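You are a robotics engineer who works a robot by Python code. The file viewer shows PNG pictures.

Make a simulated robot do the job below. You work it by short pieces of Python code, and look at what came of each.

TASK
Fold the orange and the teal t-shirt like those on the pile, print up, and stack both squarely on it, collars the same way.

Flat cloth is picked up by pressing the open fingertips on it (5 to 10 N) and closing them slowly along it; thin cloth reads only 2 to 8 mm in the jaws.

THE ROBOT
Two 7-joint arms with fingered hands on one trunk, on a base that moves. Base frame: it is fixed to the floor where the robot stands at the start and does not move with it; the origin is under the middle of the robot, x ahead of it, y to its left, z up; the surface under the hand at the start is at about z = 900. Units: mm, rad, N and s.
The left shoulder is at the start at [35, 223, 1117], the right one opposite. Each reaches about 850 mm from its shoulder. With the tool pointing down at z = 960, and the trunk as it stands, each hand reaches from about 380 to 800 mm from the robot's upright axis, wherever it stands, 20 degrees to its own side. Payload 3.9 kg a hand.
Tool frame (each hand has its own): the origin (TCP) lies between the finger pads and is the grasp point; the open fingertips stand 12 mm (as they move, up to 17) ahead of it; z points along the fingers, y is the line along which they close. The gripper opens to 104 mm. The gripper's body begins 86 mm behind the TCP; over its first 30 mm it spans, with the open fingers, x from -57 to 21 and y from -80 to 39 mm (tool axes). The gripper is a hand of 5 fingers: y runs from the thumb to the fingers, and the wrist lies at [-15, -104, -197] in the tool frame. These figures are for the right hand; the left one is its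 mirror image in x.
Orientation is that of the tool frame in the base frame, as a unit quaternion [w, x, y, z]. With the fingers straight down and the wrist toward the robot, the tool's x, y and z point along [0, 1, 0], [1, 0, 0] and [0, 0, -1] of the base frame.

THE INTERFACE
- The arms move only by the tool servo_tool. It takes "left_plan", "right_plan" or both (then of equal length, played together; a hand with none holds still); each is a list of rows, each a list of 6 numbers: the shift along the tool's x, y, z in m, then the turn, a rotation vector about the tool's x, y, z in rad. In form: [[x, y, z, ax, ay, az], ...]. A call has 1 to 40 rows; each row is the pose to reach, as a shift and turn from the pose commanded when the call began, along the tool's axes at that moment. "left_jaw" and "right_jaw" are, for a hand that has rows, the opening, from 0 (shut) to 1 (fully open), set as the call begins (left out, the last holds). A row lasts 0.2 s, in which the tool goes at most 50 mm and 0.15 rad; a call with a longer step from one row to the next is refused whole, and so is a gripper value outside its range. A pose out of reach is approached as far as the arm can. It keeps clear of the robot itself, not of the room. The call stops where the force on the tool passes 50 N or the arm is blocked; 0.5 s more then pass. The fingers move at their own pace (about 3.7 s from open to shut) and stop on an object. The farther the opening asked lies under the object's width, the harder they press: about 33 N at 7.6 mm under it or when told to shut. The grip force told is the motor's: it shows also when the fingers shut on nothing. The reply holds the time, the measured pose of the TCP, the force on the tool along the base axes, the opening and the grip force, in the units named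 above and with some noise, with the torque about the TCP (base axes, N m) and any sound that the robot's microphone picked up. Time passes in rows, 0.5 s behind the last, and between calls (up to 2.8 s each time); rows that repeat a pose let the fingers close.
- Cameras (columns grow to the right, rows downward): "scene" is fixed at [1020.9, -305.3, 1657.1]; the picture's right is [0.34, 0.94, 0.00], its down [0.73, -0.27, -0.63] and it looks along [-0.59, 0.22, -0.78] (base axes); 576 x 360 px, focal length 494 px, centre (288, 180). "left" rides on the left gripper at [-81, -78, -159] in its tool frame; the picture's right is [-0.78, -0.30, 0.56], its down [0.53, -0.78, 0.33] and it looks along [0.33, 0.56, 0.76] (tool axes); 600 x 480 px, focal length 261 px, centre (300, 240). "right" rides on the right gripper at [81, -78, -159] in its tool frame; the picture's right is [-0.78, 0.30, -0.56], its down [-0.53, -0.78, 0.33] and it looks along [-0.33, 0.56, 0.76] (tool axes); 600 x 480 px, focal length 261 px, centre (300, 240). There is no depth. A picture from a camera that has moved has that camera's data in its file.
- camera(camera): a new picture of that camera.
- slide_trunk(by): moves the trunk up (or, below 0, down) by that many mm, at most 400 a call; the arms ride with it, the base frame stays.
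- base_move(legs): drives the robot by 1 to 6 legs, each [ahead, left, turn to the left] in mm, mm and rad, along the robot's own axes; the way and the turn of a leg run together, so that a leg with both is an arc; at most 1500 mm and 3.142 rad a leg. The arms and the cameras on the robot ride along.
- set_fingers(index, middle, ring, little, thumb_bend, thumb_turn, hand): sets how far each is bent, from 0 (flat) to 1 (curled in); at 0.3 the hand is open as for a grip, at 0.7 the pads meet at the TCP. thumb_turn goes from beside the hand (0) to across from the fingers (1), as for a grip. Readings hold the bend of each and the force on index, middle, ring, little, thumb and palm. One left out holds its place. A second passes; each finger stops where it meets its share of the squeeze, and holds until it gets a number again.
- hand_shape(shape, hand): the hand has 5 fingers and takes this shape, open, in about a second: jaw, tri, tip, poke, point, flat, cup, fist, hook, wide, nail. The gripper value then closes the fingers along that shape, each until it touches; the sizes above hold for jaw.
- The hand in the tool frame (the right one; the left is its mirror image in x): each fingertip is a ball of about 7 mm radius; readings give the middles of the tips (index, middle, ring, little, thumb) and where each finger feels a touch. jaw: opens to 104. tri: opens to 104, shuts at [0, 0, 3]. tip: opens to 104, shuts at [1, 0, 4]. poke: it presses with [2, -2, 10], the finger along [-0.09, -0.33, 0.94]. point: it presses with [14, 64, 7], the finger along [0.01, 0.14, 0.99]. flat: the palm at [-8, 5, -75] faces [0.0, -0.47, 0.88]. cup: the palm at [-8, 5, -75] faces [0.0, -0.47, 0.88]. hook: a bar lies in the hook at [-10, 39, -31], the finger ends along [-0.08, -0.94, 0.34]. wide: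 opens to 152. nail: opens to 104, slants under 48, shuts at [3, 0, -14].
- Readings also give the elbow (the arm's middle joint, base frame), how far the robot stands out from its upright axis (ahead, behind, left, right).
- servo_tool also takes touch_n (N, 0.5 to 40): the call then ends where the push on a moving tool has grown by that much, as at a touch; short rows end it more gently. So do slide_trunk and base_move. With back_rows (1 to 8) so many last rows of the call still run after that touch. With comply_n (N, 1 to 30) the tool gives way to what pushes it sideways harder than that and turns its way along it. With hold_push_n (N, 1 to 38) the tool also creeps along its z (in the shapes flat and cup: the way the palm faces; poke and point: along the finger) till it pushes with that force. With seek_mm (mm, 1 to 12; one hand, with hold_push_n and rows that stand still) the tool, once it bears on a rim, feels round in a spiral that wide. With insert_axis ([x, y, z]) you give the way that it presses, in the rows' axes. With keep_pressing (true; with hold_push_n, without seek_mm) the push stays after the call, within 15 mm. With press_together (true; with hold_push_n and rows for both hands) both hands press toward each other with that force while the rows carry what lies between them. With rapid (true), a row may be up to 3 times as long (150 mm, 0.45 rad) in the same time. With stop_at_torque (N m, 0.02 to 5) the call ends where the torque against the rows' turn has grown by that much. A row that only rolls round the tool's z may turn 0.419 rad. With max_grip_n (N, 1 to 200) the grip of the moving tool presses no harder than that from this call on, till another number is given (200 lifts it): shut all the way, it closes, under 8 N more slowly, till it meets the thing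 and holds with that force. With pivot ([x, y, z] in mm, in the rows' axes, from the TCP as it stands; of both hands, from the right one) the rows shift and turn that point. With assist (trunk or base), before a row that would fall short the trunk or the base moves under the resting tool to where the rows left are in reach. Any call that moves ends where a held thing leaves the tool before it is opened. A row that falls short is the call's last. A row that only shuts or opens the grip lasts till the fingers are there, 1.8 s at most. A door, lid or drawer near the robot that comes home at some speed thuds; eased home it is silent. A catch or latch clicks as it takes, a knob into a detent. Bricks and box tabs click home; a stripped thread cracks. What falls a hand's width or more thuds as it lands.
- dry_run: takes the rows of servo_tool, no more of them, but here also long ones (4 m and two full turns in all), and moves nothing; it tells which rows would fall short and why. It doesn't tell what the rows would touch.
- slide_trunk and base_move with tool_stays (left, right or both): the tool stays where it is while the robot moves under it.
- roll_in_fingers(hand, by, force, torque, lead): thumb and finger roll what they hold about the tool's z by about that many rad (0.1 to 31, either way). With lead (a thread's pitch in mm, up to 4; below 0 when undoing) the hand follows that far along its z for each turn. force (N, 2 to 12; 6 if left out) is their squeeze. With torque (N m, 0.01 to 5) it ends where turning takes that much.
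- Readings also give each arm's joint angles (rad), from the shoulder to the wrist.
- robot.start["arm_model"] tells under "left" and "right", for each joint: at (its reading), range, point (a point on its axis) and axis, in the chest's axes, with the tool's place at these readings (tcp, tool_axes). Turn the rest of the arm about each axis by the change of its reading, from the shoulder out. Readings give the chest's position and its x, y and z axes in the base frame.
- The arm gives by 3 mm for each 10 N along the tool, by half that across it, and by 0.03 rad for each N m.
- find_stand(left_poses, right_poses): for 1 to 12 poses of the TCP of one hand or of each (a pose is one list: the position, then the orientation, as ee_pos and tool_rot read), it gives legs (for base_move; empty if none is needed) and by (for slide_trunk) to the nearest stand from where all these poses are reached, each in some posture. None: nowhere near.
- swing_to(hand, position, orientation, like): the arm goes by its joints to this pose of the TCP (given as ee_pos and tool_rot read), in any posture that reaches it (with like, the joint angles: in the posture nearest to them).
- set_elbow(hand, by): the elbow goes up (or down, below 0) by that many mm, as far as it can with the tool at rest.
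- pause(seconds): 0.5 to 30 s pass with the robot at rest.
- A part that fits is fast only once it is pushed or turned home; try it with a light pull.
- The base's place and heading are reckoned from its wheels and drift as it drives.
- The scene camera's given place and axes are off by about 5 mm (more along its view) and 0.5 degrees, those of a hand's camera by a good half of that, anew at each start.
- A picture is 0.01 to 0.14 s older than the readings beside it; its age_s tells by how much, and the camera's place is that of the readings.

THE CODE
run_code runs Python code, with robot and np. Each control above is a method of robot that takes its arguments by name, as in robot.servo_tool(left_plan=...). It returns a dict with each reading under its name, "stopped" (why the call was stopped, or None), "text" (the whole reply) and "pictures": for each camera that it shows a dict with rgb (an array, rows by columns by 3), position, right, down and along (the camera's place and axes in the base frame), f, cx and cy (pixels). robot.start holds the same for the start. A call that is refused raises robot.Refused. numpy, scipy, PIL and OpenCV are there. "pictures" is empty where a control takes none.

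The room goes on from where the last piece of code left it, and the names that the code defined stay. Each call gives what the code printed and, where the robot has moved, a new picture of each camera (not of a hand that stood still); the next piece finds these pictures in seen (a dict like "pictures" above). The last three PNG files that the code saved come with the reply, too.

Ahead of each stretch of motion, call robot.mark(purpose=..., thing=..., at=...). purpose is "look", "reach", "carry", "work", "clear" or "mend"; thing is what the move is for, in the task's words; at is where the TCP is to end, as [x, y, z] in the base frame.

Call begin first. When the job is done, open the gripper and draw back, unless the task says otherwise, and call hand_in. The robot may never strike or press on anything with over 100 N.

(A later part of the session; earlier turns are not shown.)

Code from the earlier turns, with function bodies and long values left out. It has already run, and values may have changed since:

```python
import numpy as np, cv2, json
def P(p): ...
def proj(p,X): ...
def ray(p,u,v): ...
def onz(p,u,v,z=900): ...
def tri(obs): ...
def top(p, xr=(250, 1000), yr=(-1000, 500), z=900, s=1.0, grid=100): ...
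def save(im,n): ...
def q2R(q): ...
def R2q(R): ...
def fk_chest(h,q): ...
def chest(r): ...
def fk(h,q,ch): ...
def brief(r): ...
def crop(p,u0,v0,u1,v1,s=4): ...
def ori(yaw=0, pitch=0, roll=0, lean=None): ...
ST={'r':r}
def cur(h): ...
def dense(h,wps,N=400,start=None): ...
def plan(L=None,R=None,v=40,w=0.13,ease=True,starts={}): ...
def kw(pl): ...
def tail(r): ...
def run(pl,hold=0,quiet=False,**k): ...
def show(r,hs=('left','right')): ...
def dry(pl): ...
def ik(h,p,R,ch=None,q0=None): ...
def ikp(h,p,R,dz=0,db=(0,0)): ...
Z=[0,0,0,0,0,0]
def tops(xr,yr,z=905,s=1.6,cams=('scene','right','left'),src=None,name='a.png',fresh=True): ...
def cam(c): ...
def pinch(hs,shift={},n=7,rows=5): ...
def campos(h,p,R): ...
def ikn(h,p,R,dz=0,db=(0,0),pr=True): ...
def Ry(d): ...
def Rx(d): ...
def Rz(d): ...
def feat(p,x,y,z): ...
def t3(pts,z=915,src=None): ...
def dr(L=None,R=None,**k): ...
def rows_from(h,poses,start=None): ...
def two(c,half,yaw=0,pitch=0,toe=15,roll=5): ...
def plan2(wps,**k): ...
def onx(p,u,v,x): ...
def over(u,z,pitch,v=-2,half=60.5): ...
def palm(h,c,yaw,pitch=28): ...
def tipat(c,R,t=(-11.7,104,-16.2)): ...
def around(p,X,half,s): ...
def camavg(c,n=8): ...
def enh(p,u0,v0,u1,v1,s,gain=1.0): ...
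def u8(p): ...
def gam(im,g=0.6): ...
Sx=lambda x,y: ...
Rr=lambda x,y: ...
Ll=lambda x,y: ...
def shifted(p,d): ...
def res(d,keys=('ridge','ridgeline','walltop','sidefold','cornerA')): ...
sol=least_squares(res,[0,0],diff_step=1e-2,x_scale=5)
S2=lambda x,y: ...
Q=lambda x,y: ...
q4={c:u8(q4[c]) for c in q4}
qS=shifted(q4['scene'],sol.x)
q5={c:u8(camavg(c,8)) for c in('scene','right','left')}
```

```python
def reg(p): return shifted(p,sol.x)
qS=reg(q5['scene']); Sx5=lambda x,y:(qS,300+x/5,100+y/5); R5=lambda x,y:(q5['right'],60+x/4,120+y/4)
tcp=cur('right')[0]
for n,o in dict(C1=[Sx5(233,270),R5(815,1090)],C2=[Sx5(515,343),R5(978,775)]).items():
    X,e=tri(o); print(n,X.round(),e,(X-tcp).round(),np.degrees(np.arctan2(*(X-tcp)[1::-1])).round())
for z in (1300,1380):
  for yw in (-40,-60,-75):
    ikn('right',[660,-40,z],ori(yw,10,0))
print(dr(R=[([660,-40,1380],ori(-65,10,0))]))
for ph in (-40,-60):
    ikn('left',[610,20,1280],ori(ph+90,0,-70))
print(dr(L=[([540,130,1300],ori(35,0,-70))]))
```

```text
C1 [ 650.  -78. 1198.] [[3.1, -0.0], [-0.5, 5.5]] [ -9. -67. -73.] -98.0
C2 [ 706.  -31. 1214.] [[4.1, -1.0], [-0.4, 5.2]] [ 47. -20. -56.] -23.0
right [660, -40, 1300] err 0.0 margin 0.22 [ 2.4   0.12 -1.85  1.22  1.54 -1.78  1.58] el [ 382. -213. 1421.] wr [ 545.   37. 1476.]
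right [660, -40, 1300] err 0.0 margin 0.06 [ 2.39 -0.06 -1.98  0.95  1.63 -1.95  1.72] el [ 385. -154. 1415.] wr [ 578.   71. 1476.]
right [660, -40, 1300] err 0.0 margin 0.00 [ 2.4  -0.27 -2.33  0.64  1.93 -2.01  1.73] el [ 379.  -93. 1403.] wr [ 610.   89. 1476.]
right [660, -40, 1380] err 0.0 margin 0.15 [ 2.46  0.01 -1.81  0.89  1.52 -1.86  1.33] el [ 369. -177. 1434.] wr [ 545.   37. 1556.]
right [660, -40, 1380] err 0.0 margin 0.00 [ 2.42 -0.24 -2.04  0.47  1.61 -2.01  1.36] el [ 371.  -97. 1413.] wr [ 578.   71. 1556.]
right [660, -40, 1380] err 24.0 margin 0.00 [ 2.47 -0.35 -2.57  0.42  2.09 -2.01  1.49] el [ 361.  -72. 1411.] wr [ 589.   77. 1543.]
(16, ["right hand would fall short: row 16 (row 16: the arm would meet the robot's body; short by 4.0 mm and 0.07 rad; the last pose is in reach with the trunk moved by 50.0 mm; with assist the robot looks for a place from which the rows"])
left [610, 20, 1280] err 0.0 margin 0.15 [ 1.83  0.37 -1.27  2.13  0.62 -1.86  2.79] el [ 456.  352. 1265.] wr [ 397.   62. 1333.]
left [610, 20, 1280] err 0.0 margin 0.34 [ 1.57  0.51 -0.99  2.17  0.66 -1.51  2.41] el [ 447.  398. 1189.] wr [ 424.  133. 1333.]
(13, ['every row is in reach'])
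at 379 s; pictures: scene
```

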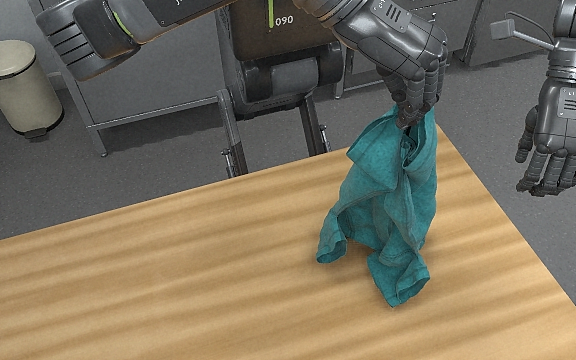

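```python
for pos,yw,pt,rl in [([660,-200,1350],-45,15,0),([660,-200,1350],-45,30,0),([640,-160,1350],-50,30,0),([640,-160,1350],-60,35,-15),([640,-120,1350],-50,35,-20),([640,-120,1350],-50,35,20)]:
    print(yw,pt,rl,end=' '); ikn('right',pos,ori(yw,pt,rl))
for pos in ([585,-135,1275],[585,-95,1275]):
  for ph,dn in [(-25,10),(-40,10),(-25,35),(-40,35)]:
    print(ph,dn,end=' '); ikn('left',pos,ori(ph+90,0,-(90-dn)))
  for yw,rl in [(-90,50),(-110,50),(-110,30)]:
    print('X',yw,rl,end=' '); ikn('left',pos,ori(yw,0,rl))
print([np.round(j['range'],2).tolist() for j in robot.start['arm_model']['left']['joints']] if 'joints' in robot.start['arm_model']['left'] else robot.start['arm_model']['left'].keys())
```

```text
-45 15 0 right [660, -200, 1350] err 0.0 margin 0.19 [ 2.48  0.45 -1.87  1.36  1.37 -1.82  1.42] el [ 349. -317. 1419.] wr [ 542. -103. 1513.]
-45 30 0 right [660, -200, 1350] err 0.0 margin 0.18 [ 2.49  0.46 -1.91  1.57  1.16 -1.82  1.55] el [ 345. -323. 1420.] wr [ 516.  -77. 1469.]
-50 30 0 right [640, -160, 1350] err 0.0 margin 0.14 [ 2.57  0.31 -2.    1.53  1.32 -1.87  1.68] el [ 337. -275. 1447.] wr [ 507.  -25. 1469.]
-60 35 -15 right [640, -160, 1350] err 0.0 margin 0.00 [ 2.55  0.   -2.28  1.2   1.46 -2.01  1.55] el [ 352. -178. 1448.] wr [ 573.   29. 1449.]
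-50 35 -20 right [640, -120, 1350] err 0.0 margin 0.00 [ 2.53 -0.04 -2.18  1.19  1.41 -2.01  1.47] el [ 356. -164. 1444.] wr [ 556.   64. 1446.]
-50 35 20 right [640, -120, 1350] err 0.0 margin 0.20 [ 2.5   0.42 -1.84  1.79  1.1  -1.81  1.95] el [ 344. -309. 1428.] wr [ 456.  -28. 1438.]
-25 10 left [585, -135, 1275] err 35.6 margin 0.00 [ 1.88 -0.24 -1.43  1.58  0.41 -2.01  3.  ] el [ 452.  155. 1279.] wr [ 388. -140. 1305.]
-40 10 left [585, -135, 1275] err 0.0 margin 0.02 [ 1.43 -0.24 -1.11  1.83 -0.13 -1.99  2.52] el [ 463.  157. 1144.] wr [ 367.  -88. 1294.]
-25 35 left [585, -135, 1275] err 0.0 margin 0.00 [ 2.32 -0.27 -1.63  1.4   1.26 -1.83  3.  ] el [ 385.  145. 1394.] wr [ 387. -158. 1376.]
-40 35 left [585, -135, 1275] err 0.0 margin 0.13 [ 2.24 -0.11 -1.54  1.6   1.12 -1.7   2.88] el [ 412.  196. 1381.] wr [ 387. -106. 1376.]
X -90 50 left [585, -135, 1275] err 0.0 margin 0.49 [ 2.05  0.09 -1.33  1.62  1.23 -1.14 -0.15] el [ 447.  262. 1334.] wr [ 443.  -31. 1413.]
X -110 50 left [585, -135, 1275] err 0.0 margin 0.57 [ 1.9   0.17 -1.21  1.59  1.47 -1.02 -0.64] el [ 462.  288. 1291.] wr [ 488.   12. 1413.]
X -110 30 left [585, -135, 1275] err 0.0 margin 0.44 [ 1.95  0.04 -1.18  1.24  1.8  -1.25 -0.77] el [ 458.  246. 1309.] wr [ 540.   -8. 1453.]
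-25 10 left [585, -95, 1275] err 42.5 margin 0.00 [ 1.88 -0.09 -1.43  1.74  0.43 -2.01  3.  ] el [ 463.  202. 1281.] wr [ 392.  -92. 1306.]
-40 10 left [585, -95, 1275] err 0.0 margin 0.00 [ 1.64 -0.04 -1.26  1.96  0.19 -2.01  2.8 ] el [ 478.  220. 1209.] wr [ 367.  -48. 1294.]
-25 35 left [585, -95, 1275] err 0.0 margin 0.00 [ 2.23 -0.15 -1.54  1.56  1.16 -1.93  3.  ] el [ 411.  184. 1379.] wr [ 387. -118. 1376.]
-40 35 left [585, -95, 1275] err 0.0 margin 0.11 [ 2.24  0.01 -1.54  1.74  1.13 -1.71  2.89] el [ 416.  236. 1384.] wr [ 387.  -66. 1376.]
X -90 50 left [585, -95, 1275] err 0.0 margin 0.61 [ 2.02  0.2  -1.3   1.72  1.25 -1.16 -0.17] el [ 447.  299. 1326.] wr [ 443.    9. 1413.]
X -110 50 left [585, -95, 1275] err 0.0 margin 0.67 [ 1.86  0.27 -1.16  1.68  1.5  -1.05 -0.67] el [ 460.  322. 1280.] wr [ 488.   52. 1413.]
X -110 30 left [585, -95, 1275] err 0.0 margin 0.55 [ 1.92  0.15 -1.15  1.34  1.81 -1.28 -0.77] el [ 460.  281. 1300.] wr [ 540.   32. 1453.]
dict_keys(['at', 'range', 'point', 'axis', 'slides', 'tcp', 'tool_axes'])
at 379 s; pictures: none, as the robot has not moved
```

```python
def spheres(h,p,R,el=None):
    m=1 if h=='right' else -1
    S_=[([0,-25,-10],16),([0,-45,-50],22),([-5,-50,-95],32),([-10,28,-10],24),([-35,30,-20],18),([-15,40,-55],36),([-15,10,-95],42),([-15,-40,-135],45),([-15,-75,-165],48),([-15,-104,-197],58),([81,-85,-168],38),([40,-100,-190],22)]
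    out=[(np.array(p)+R@(np.array(c)*[m,1,1]),r_) for c,r_ in S_]
    if el is not None:
        w=out[9][0]; out+=[(w+(np.array(el)-w)*t,52) for t in (0.25,0.5,0.75,1)]
    return out
def clear(Lp,Rp,pr=False):
    a=ikn('left',*Lp,pr=pr); b=ikn('right',*Rp,pr=pr)
    A=spheres('left',*Lp,el=a[3][3]); B=spheres('right',*Rp,el=b[3][3])
    d=[(np.linalg.norm(x-y)-r1-r2,i,j) for i,(x,r1) in enumerate(A) for j,(y,r2) in enumerate(B)]
    return np.round(min(d),0).tolist(),round(a[1]),round(a[2],2),round(b[1]),round(b[2],2)
T=np.array([670,-110,1350.])
for yw,pt,rl in [(-30,0,0),(-30,0,15),(-30,15,20),(-15,0,15),(-15,10,25),(-40,0,20)]:
    dirn=np.radians(-98+yw-50); G=T+[55*np.cos(dirn),55*np.sin(dirn),-72]
    for lr in (55,75):
        print((yw,pt,rl),lr,clear((G,ori(np.degrees(dirn)+90,0,lr)),(T,ori(yw,pt,rl))))
```

```text
(-30, 0, 0) 55 ([33.0, 4.0, 0.0], 0, np.float64(0.54), 0, np.float64(0.23))
(-30, 0, 0) 75 ([41.0, 4.0, 0.0], 0, np.float64(0.56), 0, np.float64(0.23))
(-30, 0, 15) 55 ([31.0, 4.0, 0.0], 0, np.float64(0.54), 0, np.float64(0.34))
(-30, 0, 15) 75 ([39.0, 4.0, 0.0], 0, np.float64(0.56), 0, np.float64(0.34))
(-30, 15, 20) 55 ([16.0, 6.0, 2.0], 0, np.float64(0.54), 0, np.float64(0.42))
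(-30, 15, 20) 75 ([34.0, 4.0, 0.0], 0, np.float64(0.56), 0, np.float64(0.42))
(-15, 0, 15) 55 ([31.0, 4.0, 0.0], 0, np.float64(0.39), 0, np.float64(0.41))
(-15, 0, 15) 75 ([39.0, 4.0, 0.0], 0, np.float64(0.37), 0, np.float64(0.41))
(-15, 10, 25) 55 ([18.0, 6.0, 2.0], 0, np.float64(0.39), 0, np.float64(0.56))
(-15, 10, 25) 75 ([35.0, 4.0, 0.0], 0, np.float64(0.37), 0, np.float64(0.56))
(-40, 0, 20) 55 ([30.0, 4.0, 0.0], 0, np.float64(0.62), 0, np.float64(0.33))
(-40, 0, 20) 75 ([38.0, 4.0, 0.0], 0, np.float64(0.62), 0, np.float64(0.33))
at 379 s; pictures: none, as the robot has not moved
```

```python
Lw=[([570,120,1220],ori(-60,0,35)),([520,-50,1310],ori(-92,0,68))]
Rw=[([665,-50,1340],ori(15,5,5)),([675,-110,1355],ori(-35,0,12))]
n,t=dr(L=Lw,R=Rw); print(n,t)
if all('short' not in x for x in t):
    robot.mark(purpose='reach',thing='teal t-shirt (offer a hem corner to the left hand)',at=[520,-50,1310])
    r=run(plan(L=Lw,R=Rw,v=35,w=0.11),hold=2,left_jaw=0.45)
    q6={c:u8(camavg(c,6)) for c in('scene','right','left')}
    save(gam(cv2.resize(q6['left']['rgb'],None,fx=2,fy=2,interpolation=cv2.INTER_CUBIC),0.6),'a.png')
    save(gam(crop(q6['scene'],220,0,480,300,4),0.6),'b.png')
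    save(gam(cv2.resize(q6['right']['rgb'],None,fx=2,fy=2,interpolation=cv2.INTER_CUBIC),0.6),'c.png')
```

```text
14 ['every row is in reach']
t 383.6 stopped None chest z 1190.8 [('left_mean force', [-0.28, 0.95, 0.4]), ('right_mean force', [0.4, -0.06, -1.11]), ("left joints allow a turn about the tool's z of", [3.316, -1.222]), ("right joints allow a turn about the tool's z of", [0.698, -2.269])]
  left [520.3, -48.9, 1311.4] F [-0.3, 1.0, 0.3] w 46.5 g 0.1 ff [0.0, 0.0, 0.0, 0.0, 0.0, 0.0] q [2.11, 0.37, -1.26, 2.12, 1.05, -1.23, -0.02] el [421.0, 351.0, 1348.0]
  right [674.2, -109.6, 1355.0] F [0.4, 0.0, -1.2] w 0.0 g 14.3 ff [0.0, 0.0, 0.0, 0.0, 0.0, 0.0] q [2.3, 0.36, -1.53, 1.16, 1.44, -1.79, 1.38] el [388.0, -295.0, 1392.0]
at 386 s; pictures: scene, right, left, a.png, b.png, c.png
```

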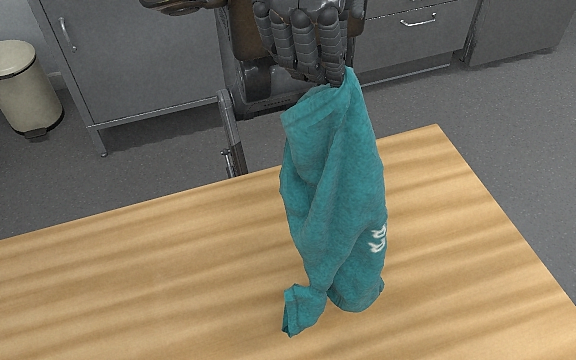

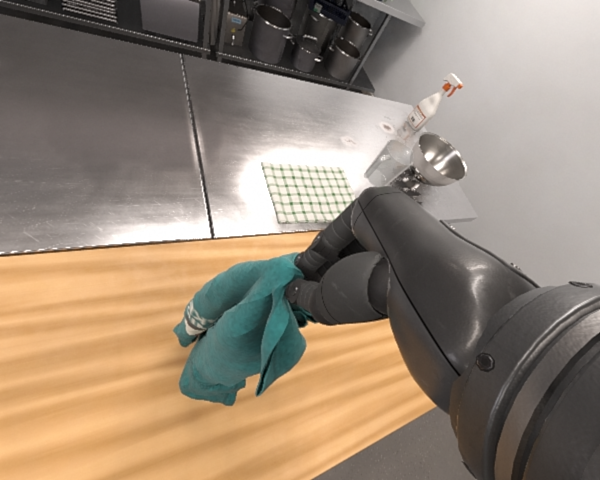

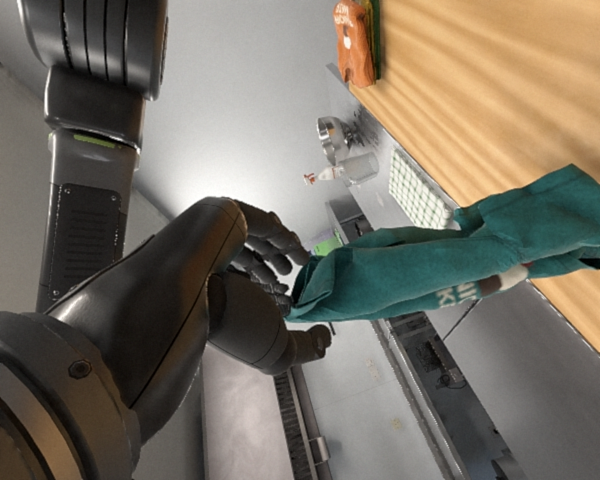

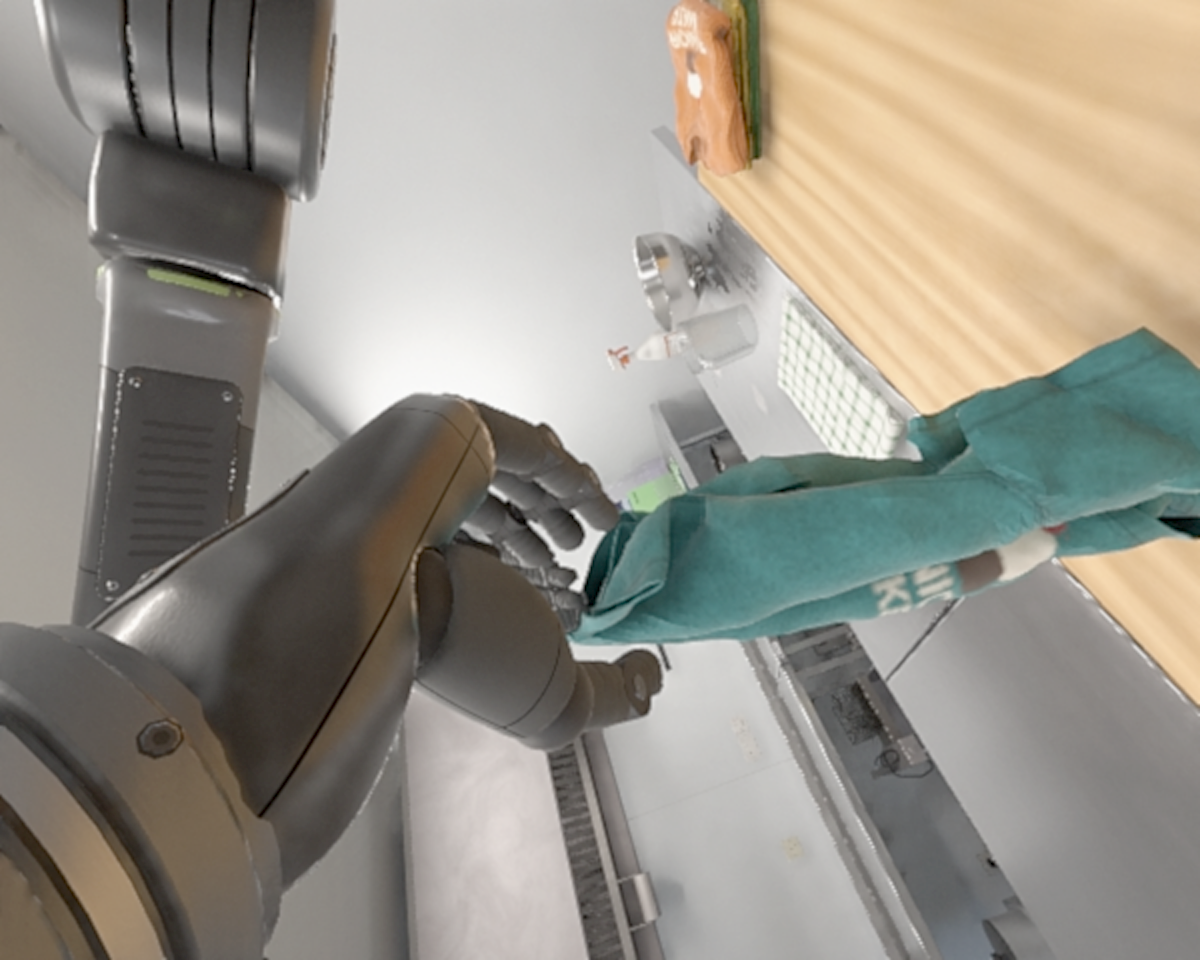

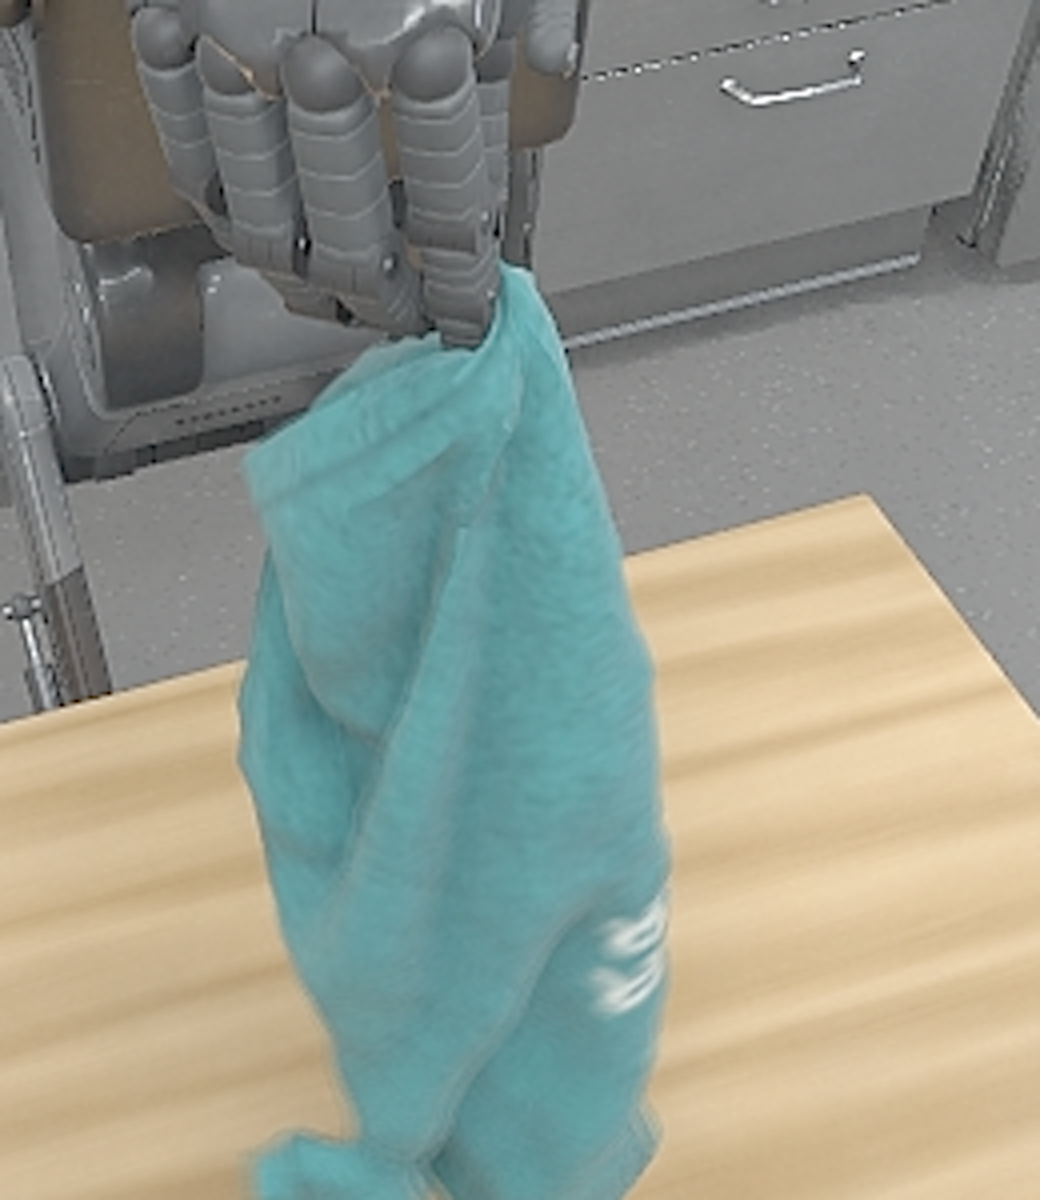

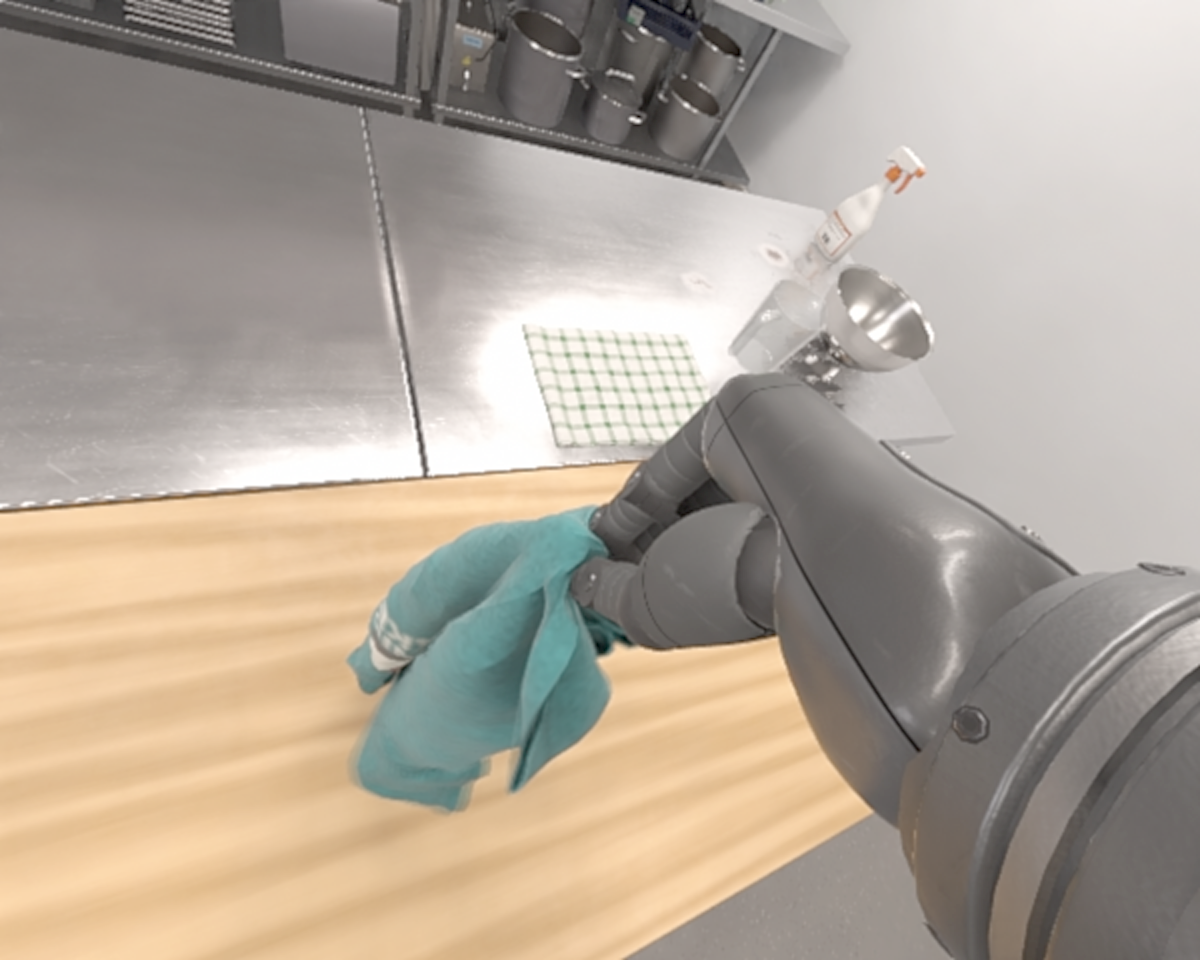

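```python
q6={c:u8(camavg(c,4)) for c in('scene','right','left')}
save(np.hstack([gam(crop(q6['left'],275,225,385,335,8),0.55),gam(crop(q6['right'],215,275,325,405,7)[:880],0.55)]),'a.png')
print(ST['r']['time_s'])
```

```text
383.6
at 386 s; pictures: a.png
```

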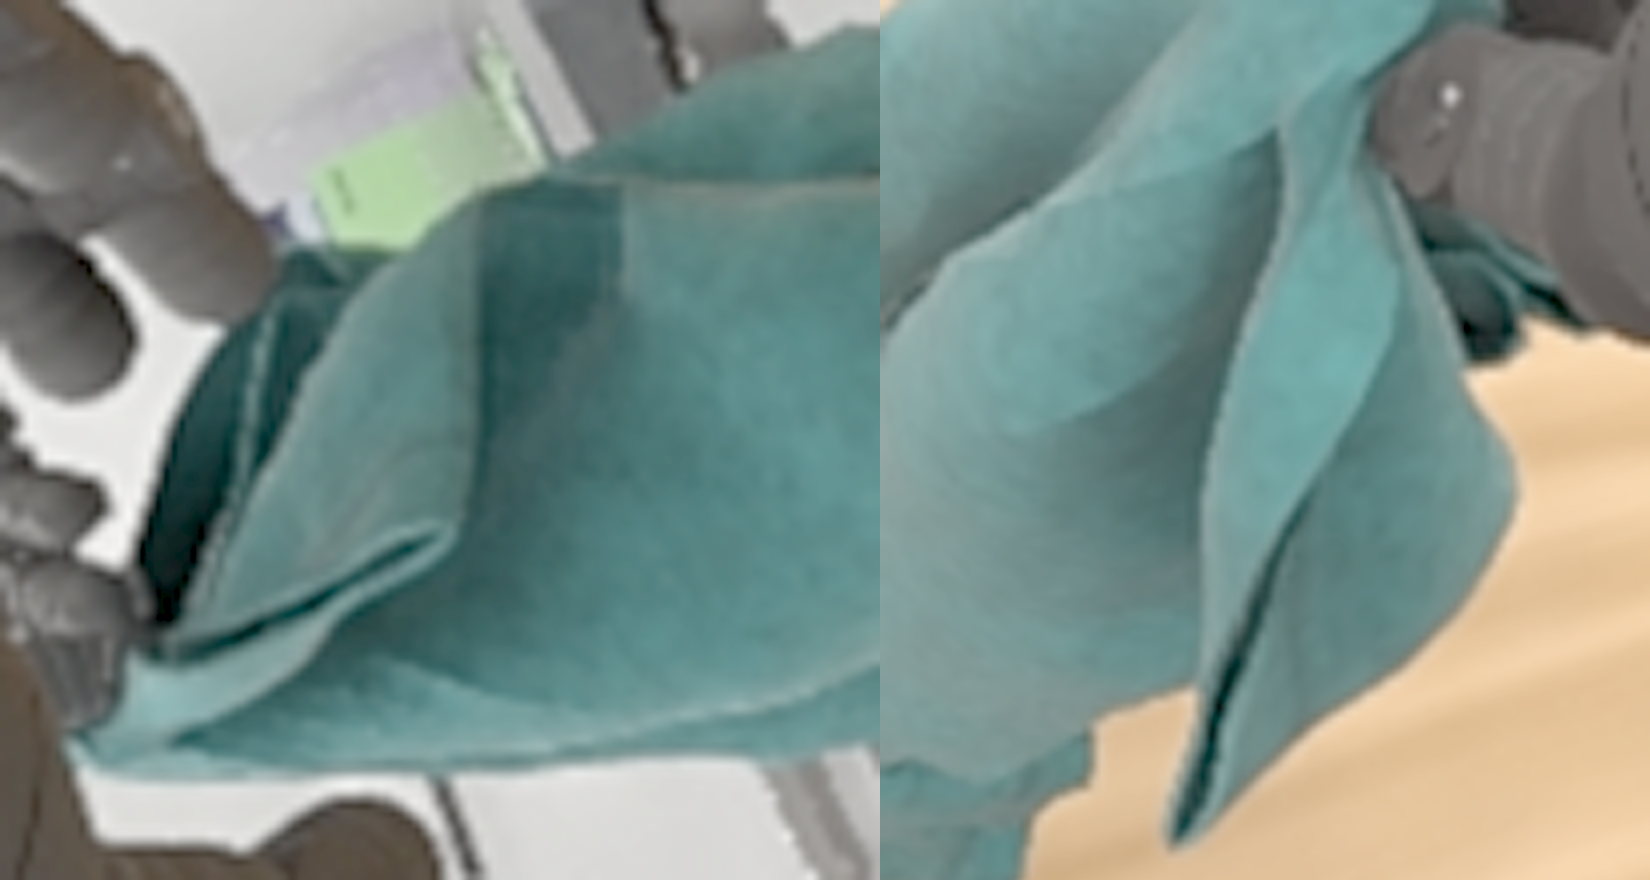

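```python
L6=lambda x,y:(q6['left'],275+x/8,225+y/8); R6=lambda x,y:(q6['right'],215+(x-880)/7,275+y/7)
pts={}
for n,o in dict(C1=[L6(455,530),R6(1175,845)],bend=[L6(485,195),R6(1518,490)],hemmid=[L6(330,595),R6(1275,560)]).items():
    X,e=tri(o); pts[n]=X; print(n,X.round(),e)
T=cur('right')[0]; a=T-pts['C1']; b=pts['bend']-pts['C1']; nn=np.cross(a,b); nn/=np.linalg.norm(nn)
print(a.round(),b.round(),nn.round(2),np.degrees(np.arccos(a@b/np.linalg.norm(a)/np.linalg.norm(b))))
bis=a/np.linalg.norm(a)+b/np.linalg.norm(b); bis/=np.linalg.norm(bis); print('bisector',bis.round(2))
```

```text
C1 [ 610.  -80. 1292.] [[-1.4, -1.8], [-3.1, -0.4]]
bend [ 636. -143. 1267.] [[-1.7, -1.7], [-3.0, -0.7]]
hemmid [ 637.  -91. 1313.] [[-2.0, -2.6], [-4.9, -0.7]]
[ 64. -29.  63.] [ 26. -63. -25.] [ 0.72  0.49 -0.5 ] 73.737996544122
bisector [ 0.64 -0.74  0.2 ]
at 386 s; pictures: none, as the robot has not moved
```

```python
def frame(z,y):
    z=np.array(z,float); z/=np.linalg.norm(z); y=np.array(y,float); y-=z*(y@z); y/=np.linalg.norm(y); return np.stack([np.cross(y,z),y,z],1)
RL=frame([0.68,-0.72,-0.10],[-0.70,-0.62,0.33]); print(RL.round(2),np.degrees(np.arccos(-nn@RL[:,1])))
G=pts['C1']+28*bis; print(G.round())
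print(clear((G,RL),cur('right'),pr=True))
pre=G-52*RL[:,2]
n,t=dr(L=[(pre,RL),(G,RL)]); print(n,t)
if all('short' not in x for x in t):
    robot.mark(purpose='reach',thing='teal t-shirt (hem corner)',at=G.round().tolist())
    r=run(plan(L=[(pre,RL)],v=30),left_jaw=0.38)
    q7={c:u8(camavg(c,4)) for c in('scene','right','left')}
    save(np.hstack([gam(around(q7['left'],G,75,6),0.55),gam(around(q7['right'],G,90,5),0.55)]),'a.png')
```

```text
[[ 0.3  -0.66  0.68]
 [ 0.16 -0.67 -0.72]
 [ 0.94  0.33 -0.1 ]] 14.770594639124193
[ 628. -101. 1298.]
left [628.0, -101.0, 1298.0] err 0.0 margin 0.65 [ 1.28  0.25 -0.76  1.68  1.67 -0.65 -1.55] el [ 461.  319. 1102.] wr [ 568.  114. 1298.]
right [674.0, -110.0, 1355.0] err 0.0 margin 0.29 [ 2.37  0.37 -1.67  1.16  1.55 -1.71  1.39] el [ 375. -294. 1407.] wr [ 556.  -95. 1545.]
([18.0, 4.0, 0.0], 0, np.float64(0.65), 0, np.float64(0.29))
8 ['every row is in reach']
t 388.6 stopped None chest z 1191.1 [("left joints allow a turn about the tool's z of", [4.712, -3.142])]
  left [593.6, -63.7, 1302.9] F [-0.1, 0.4, 0.4] w 38.6 g 0.1 ff [0.0, 0.1, 0.1, 0.0, 0.0, 0.0] q [1.53, 0.57, -1.11, 1.87, 2.03, -0.33, -1.6] el [437.0, 412.0, 1179.0]
crop origin 259 223 scale 6
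crop origin 186 272 scale 5
at 389 s; pictures: scene, left, a.png
```

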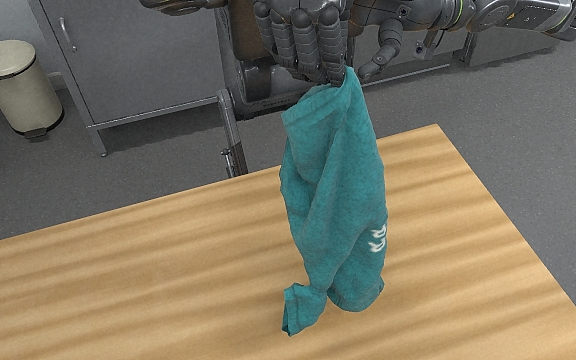

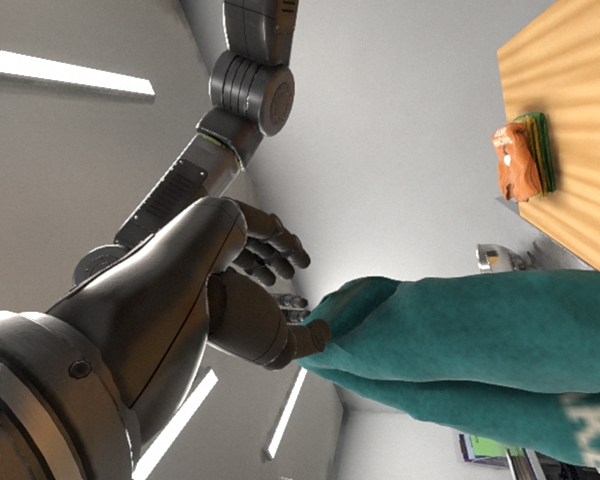

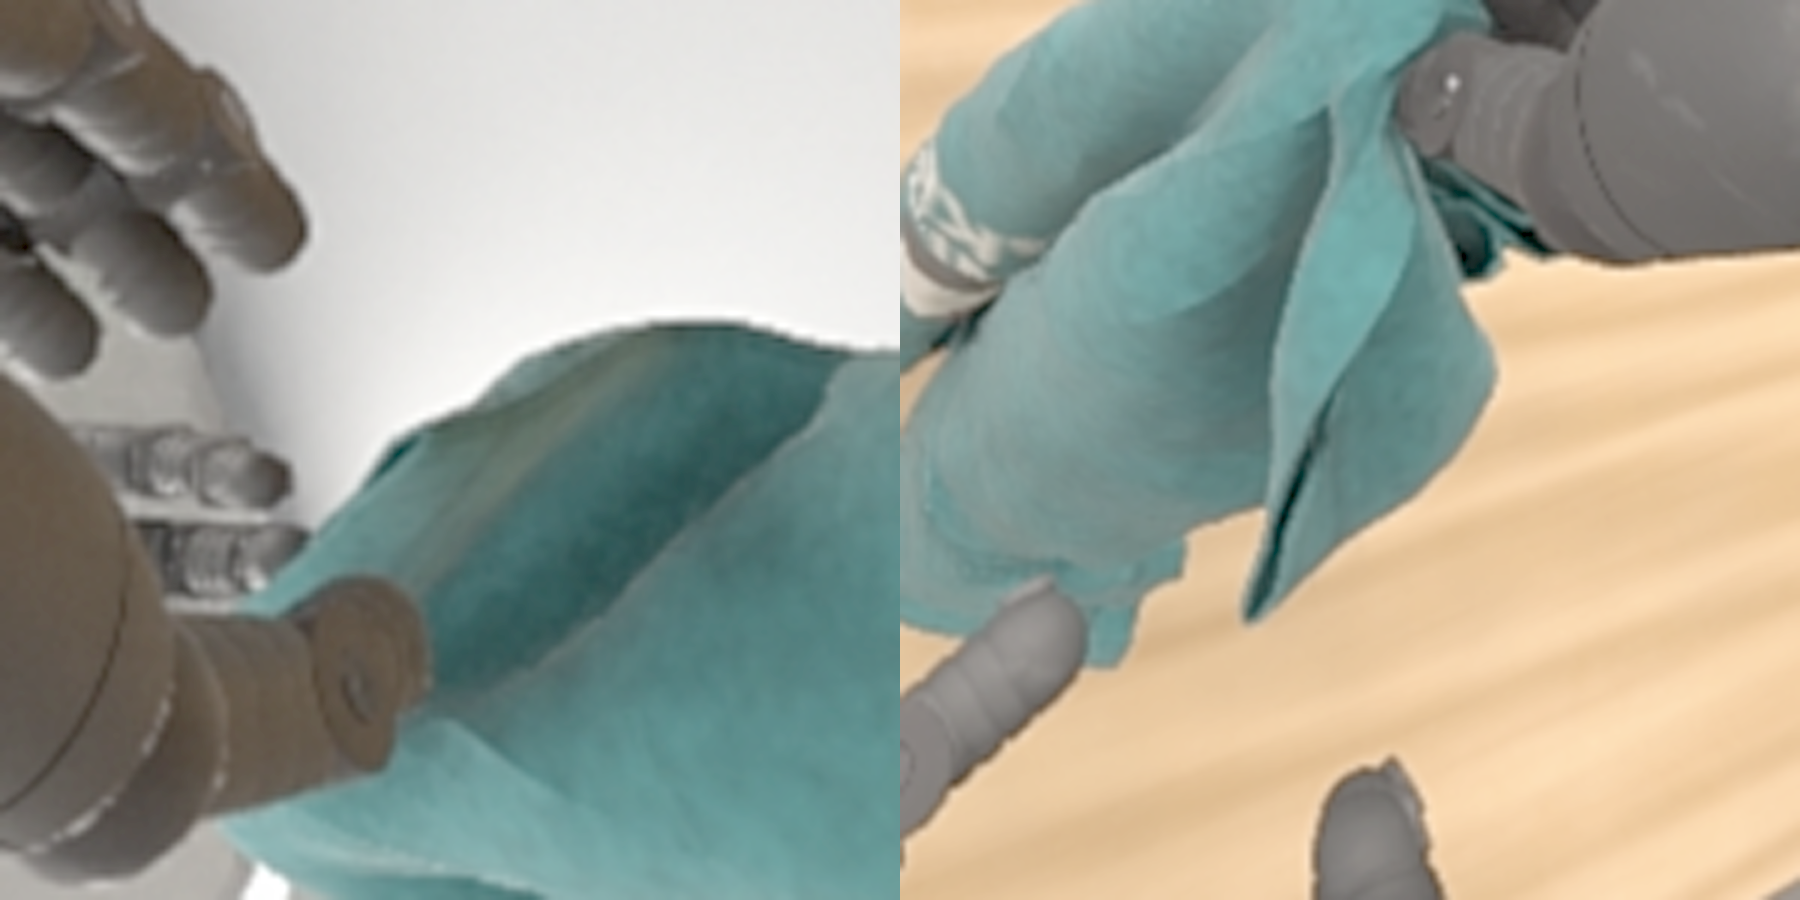

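```python
X,e=tri([(q7['left'],259+395/6,223+445/6),(q7['right'],186+(1250-900)/5,272+622/5)]); print(X.round(),e)
p,Rc=cur('left'); print('in L tool',(Rc.T@(X-p)).round())
robot.mark(purpose='reach',thing='teal t-shirt (hem corner)',at=G.round().tolist())
r=run(plan(L=[(G,RL)],v=18))
q8={c:u8(camavg(c,2)) for c in('right','left')}
save(np.hstack([gam(around(q8['left'],G,75,6),0.55),gam(around(q8['right'],G,90,5),0.55)]),'a.png')
```

```text
[ 611.  -79. 1296.] [[-0.7, -1.9], [-1.3, -1.7]]
in L tool [-3. -3. 24.]
t 389.9 stopped None chest z 1191.1 [("left joints allow a turn about the tool's z of", [4.712, -2.967])]
  left [628.3, -101.1, 1297.9] F [-0.3, 0.8, 0.5] w 38.6 g 0.0 ff [0.0, 0.1, 0.1, 0.0, 0.0, 0.1] q [1.49, 0.42, -1.08, 1.69, 2.02, -0.38, -1.7] el [458.0, 365.0, 1167.0]
crop origin 227 212 scale 6
crop origin 185 273 scale 5
at 391 s; pictures: scene, left, a.png
```

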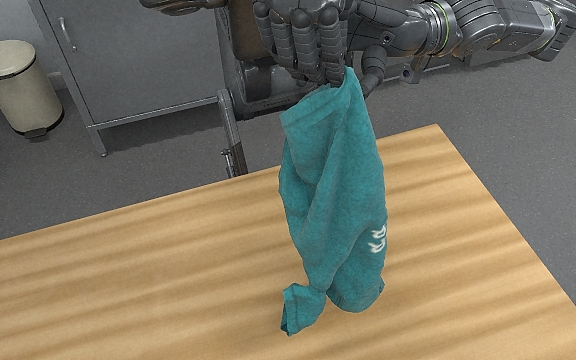

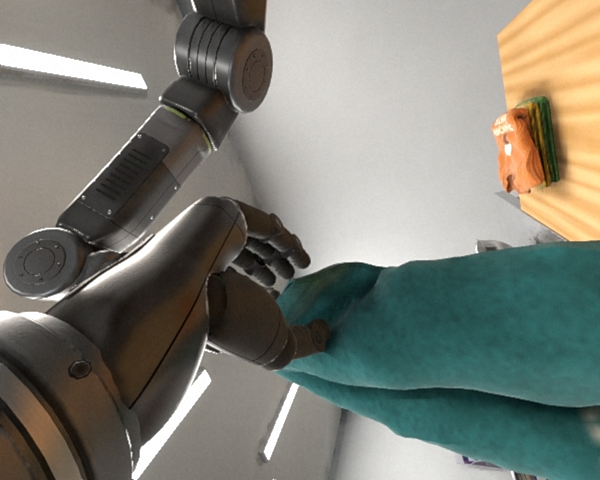

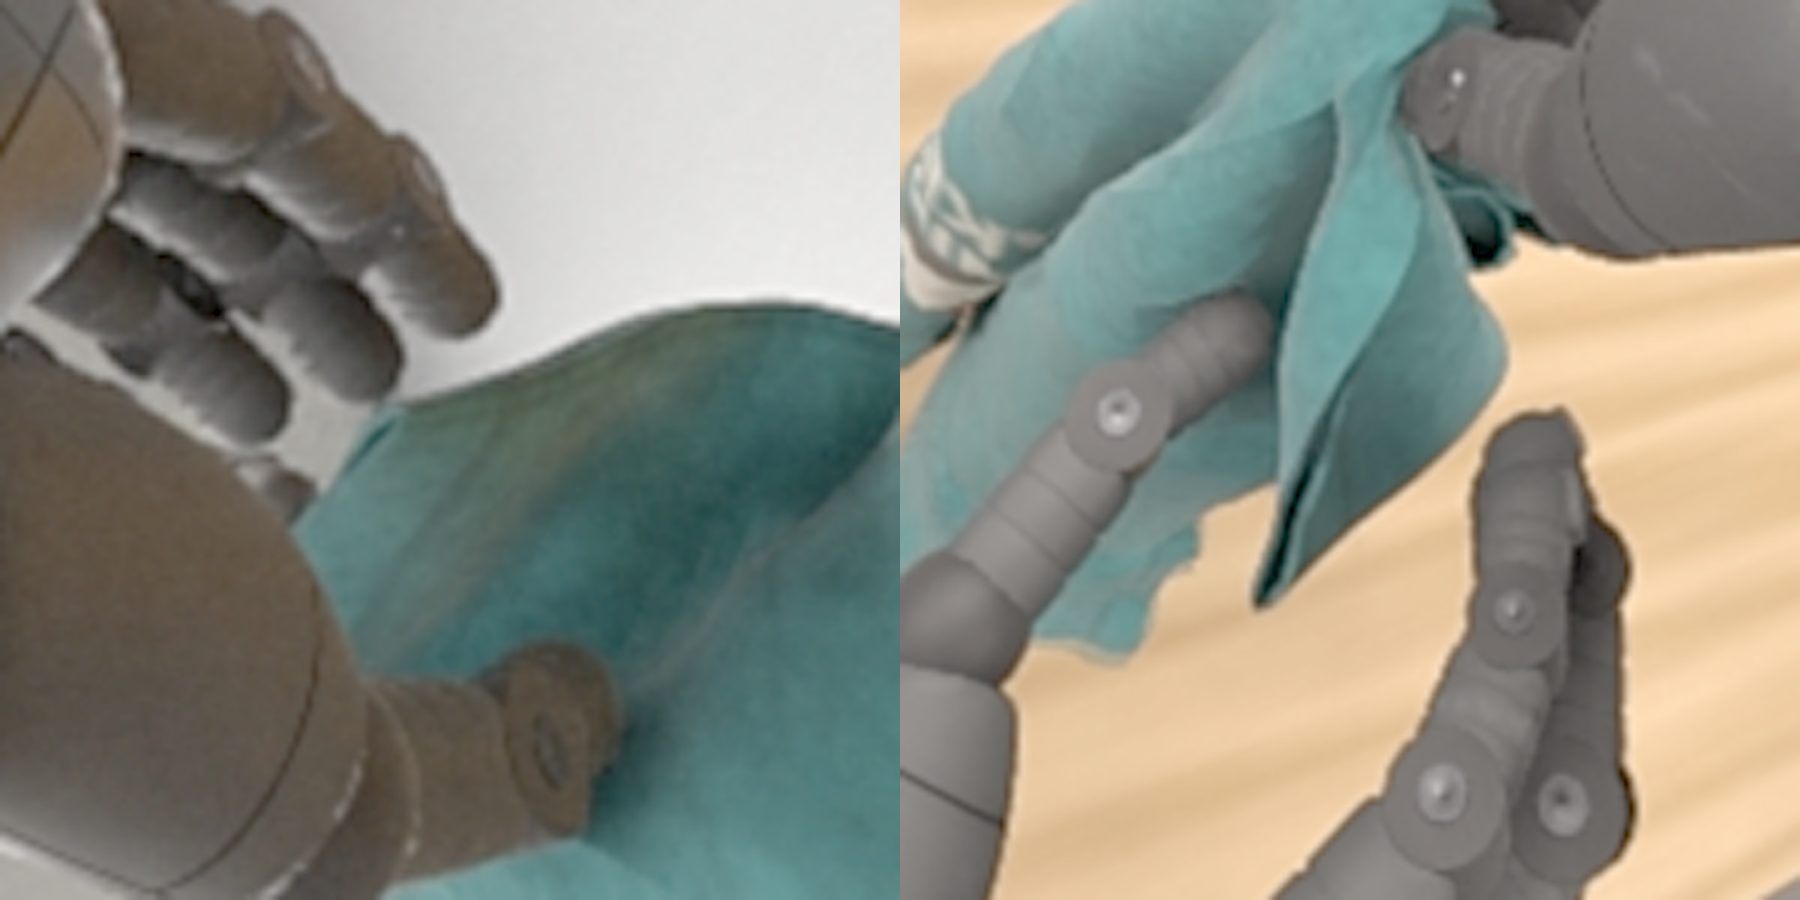

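```python
r=robot.servo_tool(left_plan=[Z]*4,left_jaw=0); ST['r']=r; show(r)
q8={c:u8(camavg(c,2)) for c in('right','left')}
save(np.hstack([gam(around(q8['left'],G,75,6),0.55),gam(around(q8['right'],G,90,5),0.55)]),'a.png')
```

```text
t 393.8 stopped None chest z 1191.1 [('left_mean force', [-0.14, 0.79, 0.46]), ('right_mean force', [0.06, -0.42, -1.19]), ("left joints allow a turn about the tool's z of", [4.712, -2.967])]
  left [628.2, -101.1, 1298.5] F [0.1, 0.8, 0.6] w 0.0 g 33.2 ff [0.0, 0.1, 0.1, 0.1, 0.0, 0.0] q [1.49, 0.42, -1.08, 1.69, 2.02, -0.38, -1.69] el [458.0, 365.0, 1168.0]
  right [674.8, -109.6, 1354.6] F [0.0, -0.4, -1.2] w 0.0 g 14.1 ff [0.0, 0.1, 0.1, 0.0, 0.0, 0.0] q [2.3, 0.37, -1.53, 1.16, 1.44, -1.79, 1.39] el [388.0, -296.0, 1392.0]
crop origin 228 212 scale 6
crop origin 185 273 scale 5
at 394 s; pictures: scene, left, a.png
```

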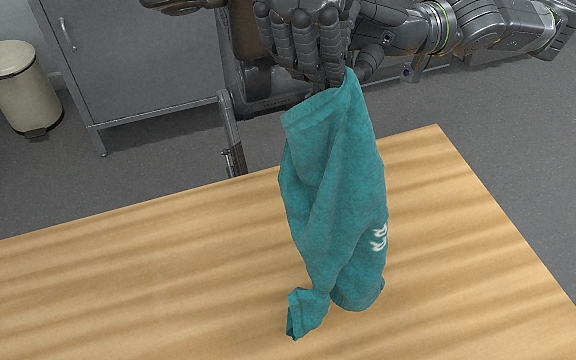

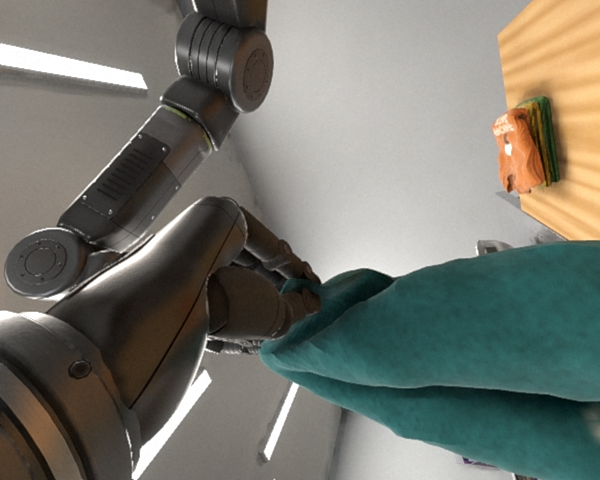

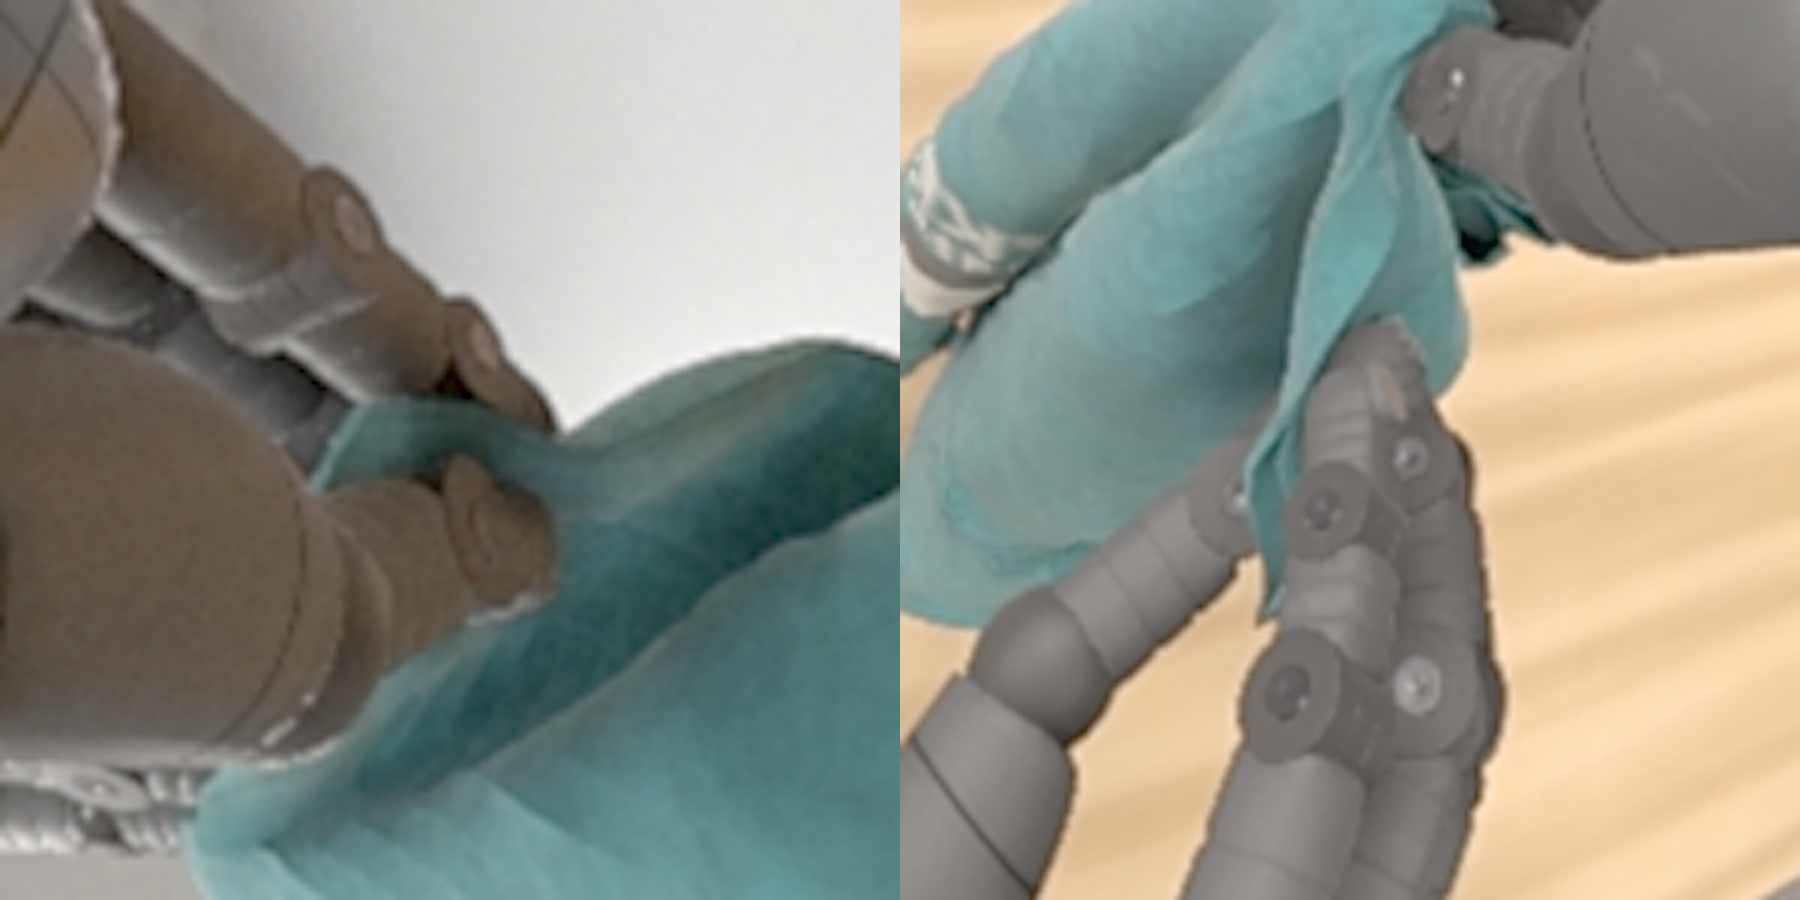

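```python
Lw=[([632,-85,1315],RL),([650,-40,1390],ori(-118,0,45))]
Rw=[([690,-150,1375],ori(-20,0,12)),([640,-300,1290],ori(50,15,-10))]
n,t=dr(L=Lw,R=Rw); print(n,t)
if all('short' not in x for x in t):
    robot.mark(purpose='work',thing='teal t-shirt (hang it from one hem corner)',at=[650,-40,1390])
    r=robot.servo_tool(right_plan=[Z]*2,right_jaw=0.2); ST['r']=r
    r=run(plan(L=Lw,R=Rw,v=35,w=0.12),hold=2,right_jaw=0.4)
    q9={c:u8(camavg(c,4)) for c in('scene','right','left')}
    save(gam(cv2.resize(q9['left']['rgb'],None,fx=2,fy=2,interpolation=cv2.INTER_CUBIC),0.6),'a.png')
    save(gam(crop(q9['scene'],260,0,520,340,4),0.6),'b.png')
    save(gam(cv2.resize(q9['right']['rgb'],None,fx=2,fy=2,interpolation=cv2.INTER_CUBIC),0.6),'c.png')
```

```text
12 ['every row is in reach']
t 399.7 stopped None chest z 1191.3 [('left_mean force', [-0.19, 0.85, -0.31]), ('right_mean force', [0.44, -0.04, -0.54]), ("left joints allow a turn about the tool's z of", [0.698, -0.873]), ("right joints allow a turn about the tool's z of", [3.142, -1.047])]
  left [649.6, -39.0, 1389.5] F [-0.1, 0.8, -0.5] w 0.0 g 32.9 ff [0.0, 0.0, 0.0, 0.1, 0.0, 0.0] q [2.14, 0.24, -1.29, 1.02, 2.17, -1.24, -1.33] el [425.0, 307.0, 1363.0]
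  right [639.8, -299.4, 1289.2] F [0.5, -0.1, -0.6] w 39.1 g 0.0 ff [0.0, 0.0, 0.0, 0.0, 0.0, 0.0] q [1.96, 1.08, -1.21, 1.42, 1.9, -1.37, -0.43] el [306.0, -476.0, 1258.0]
at 400 s; pictures: scene, right, left, a.png, b.png, c.png
```

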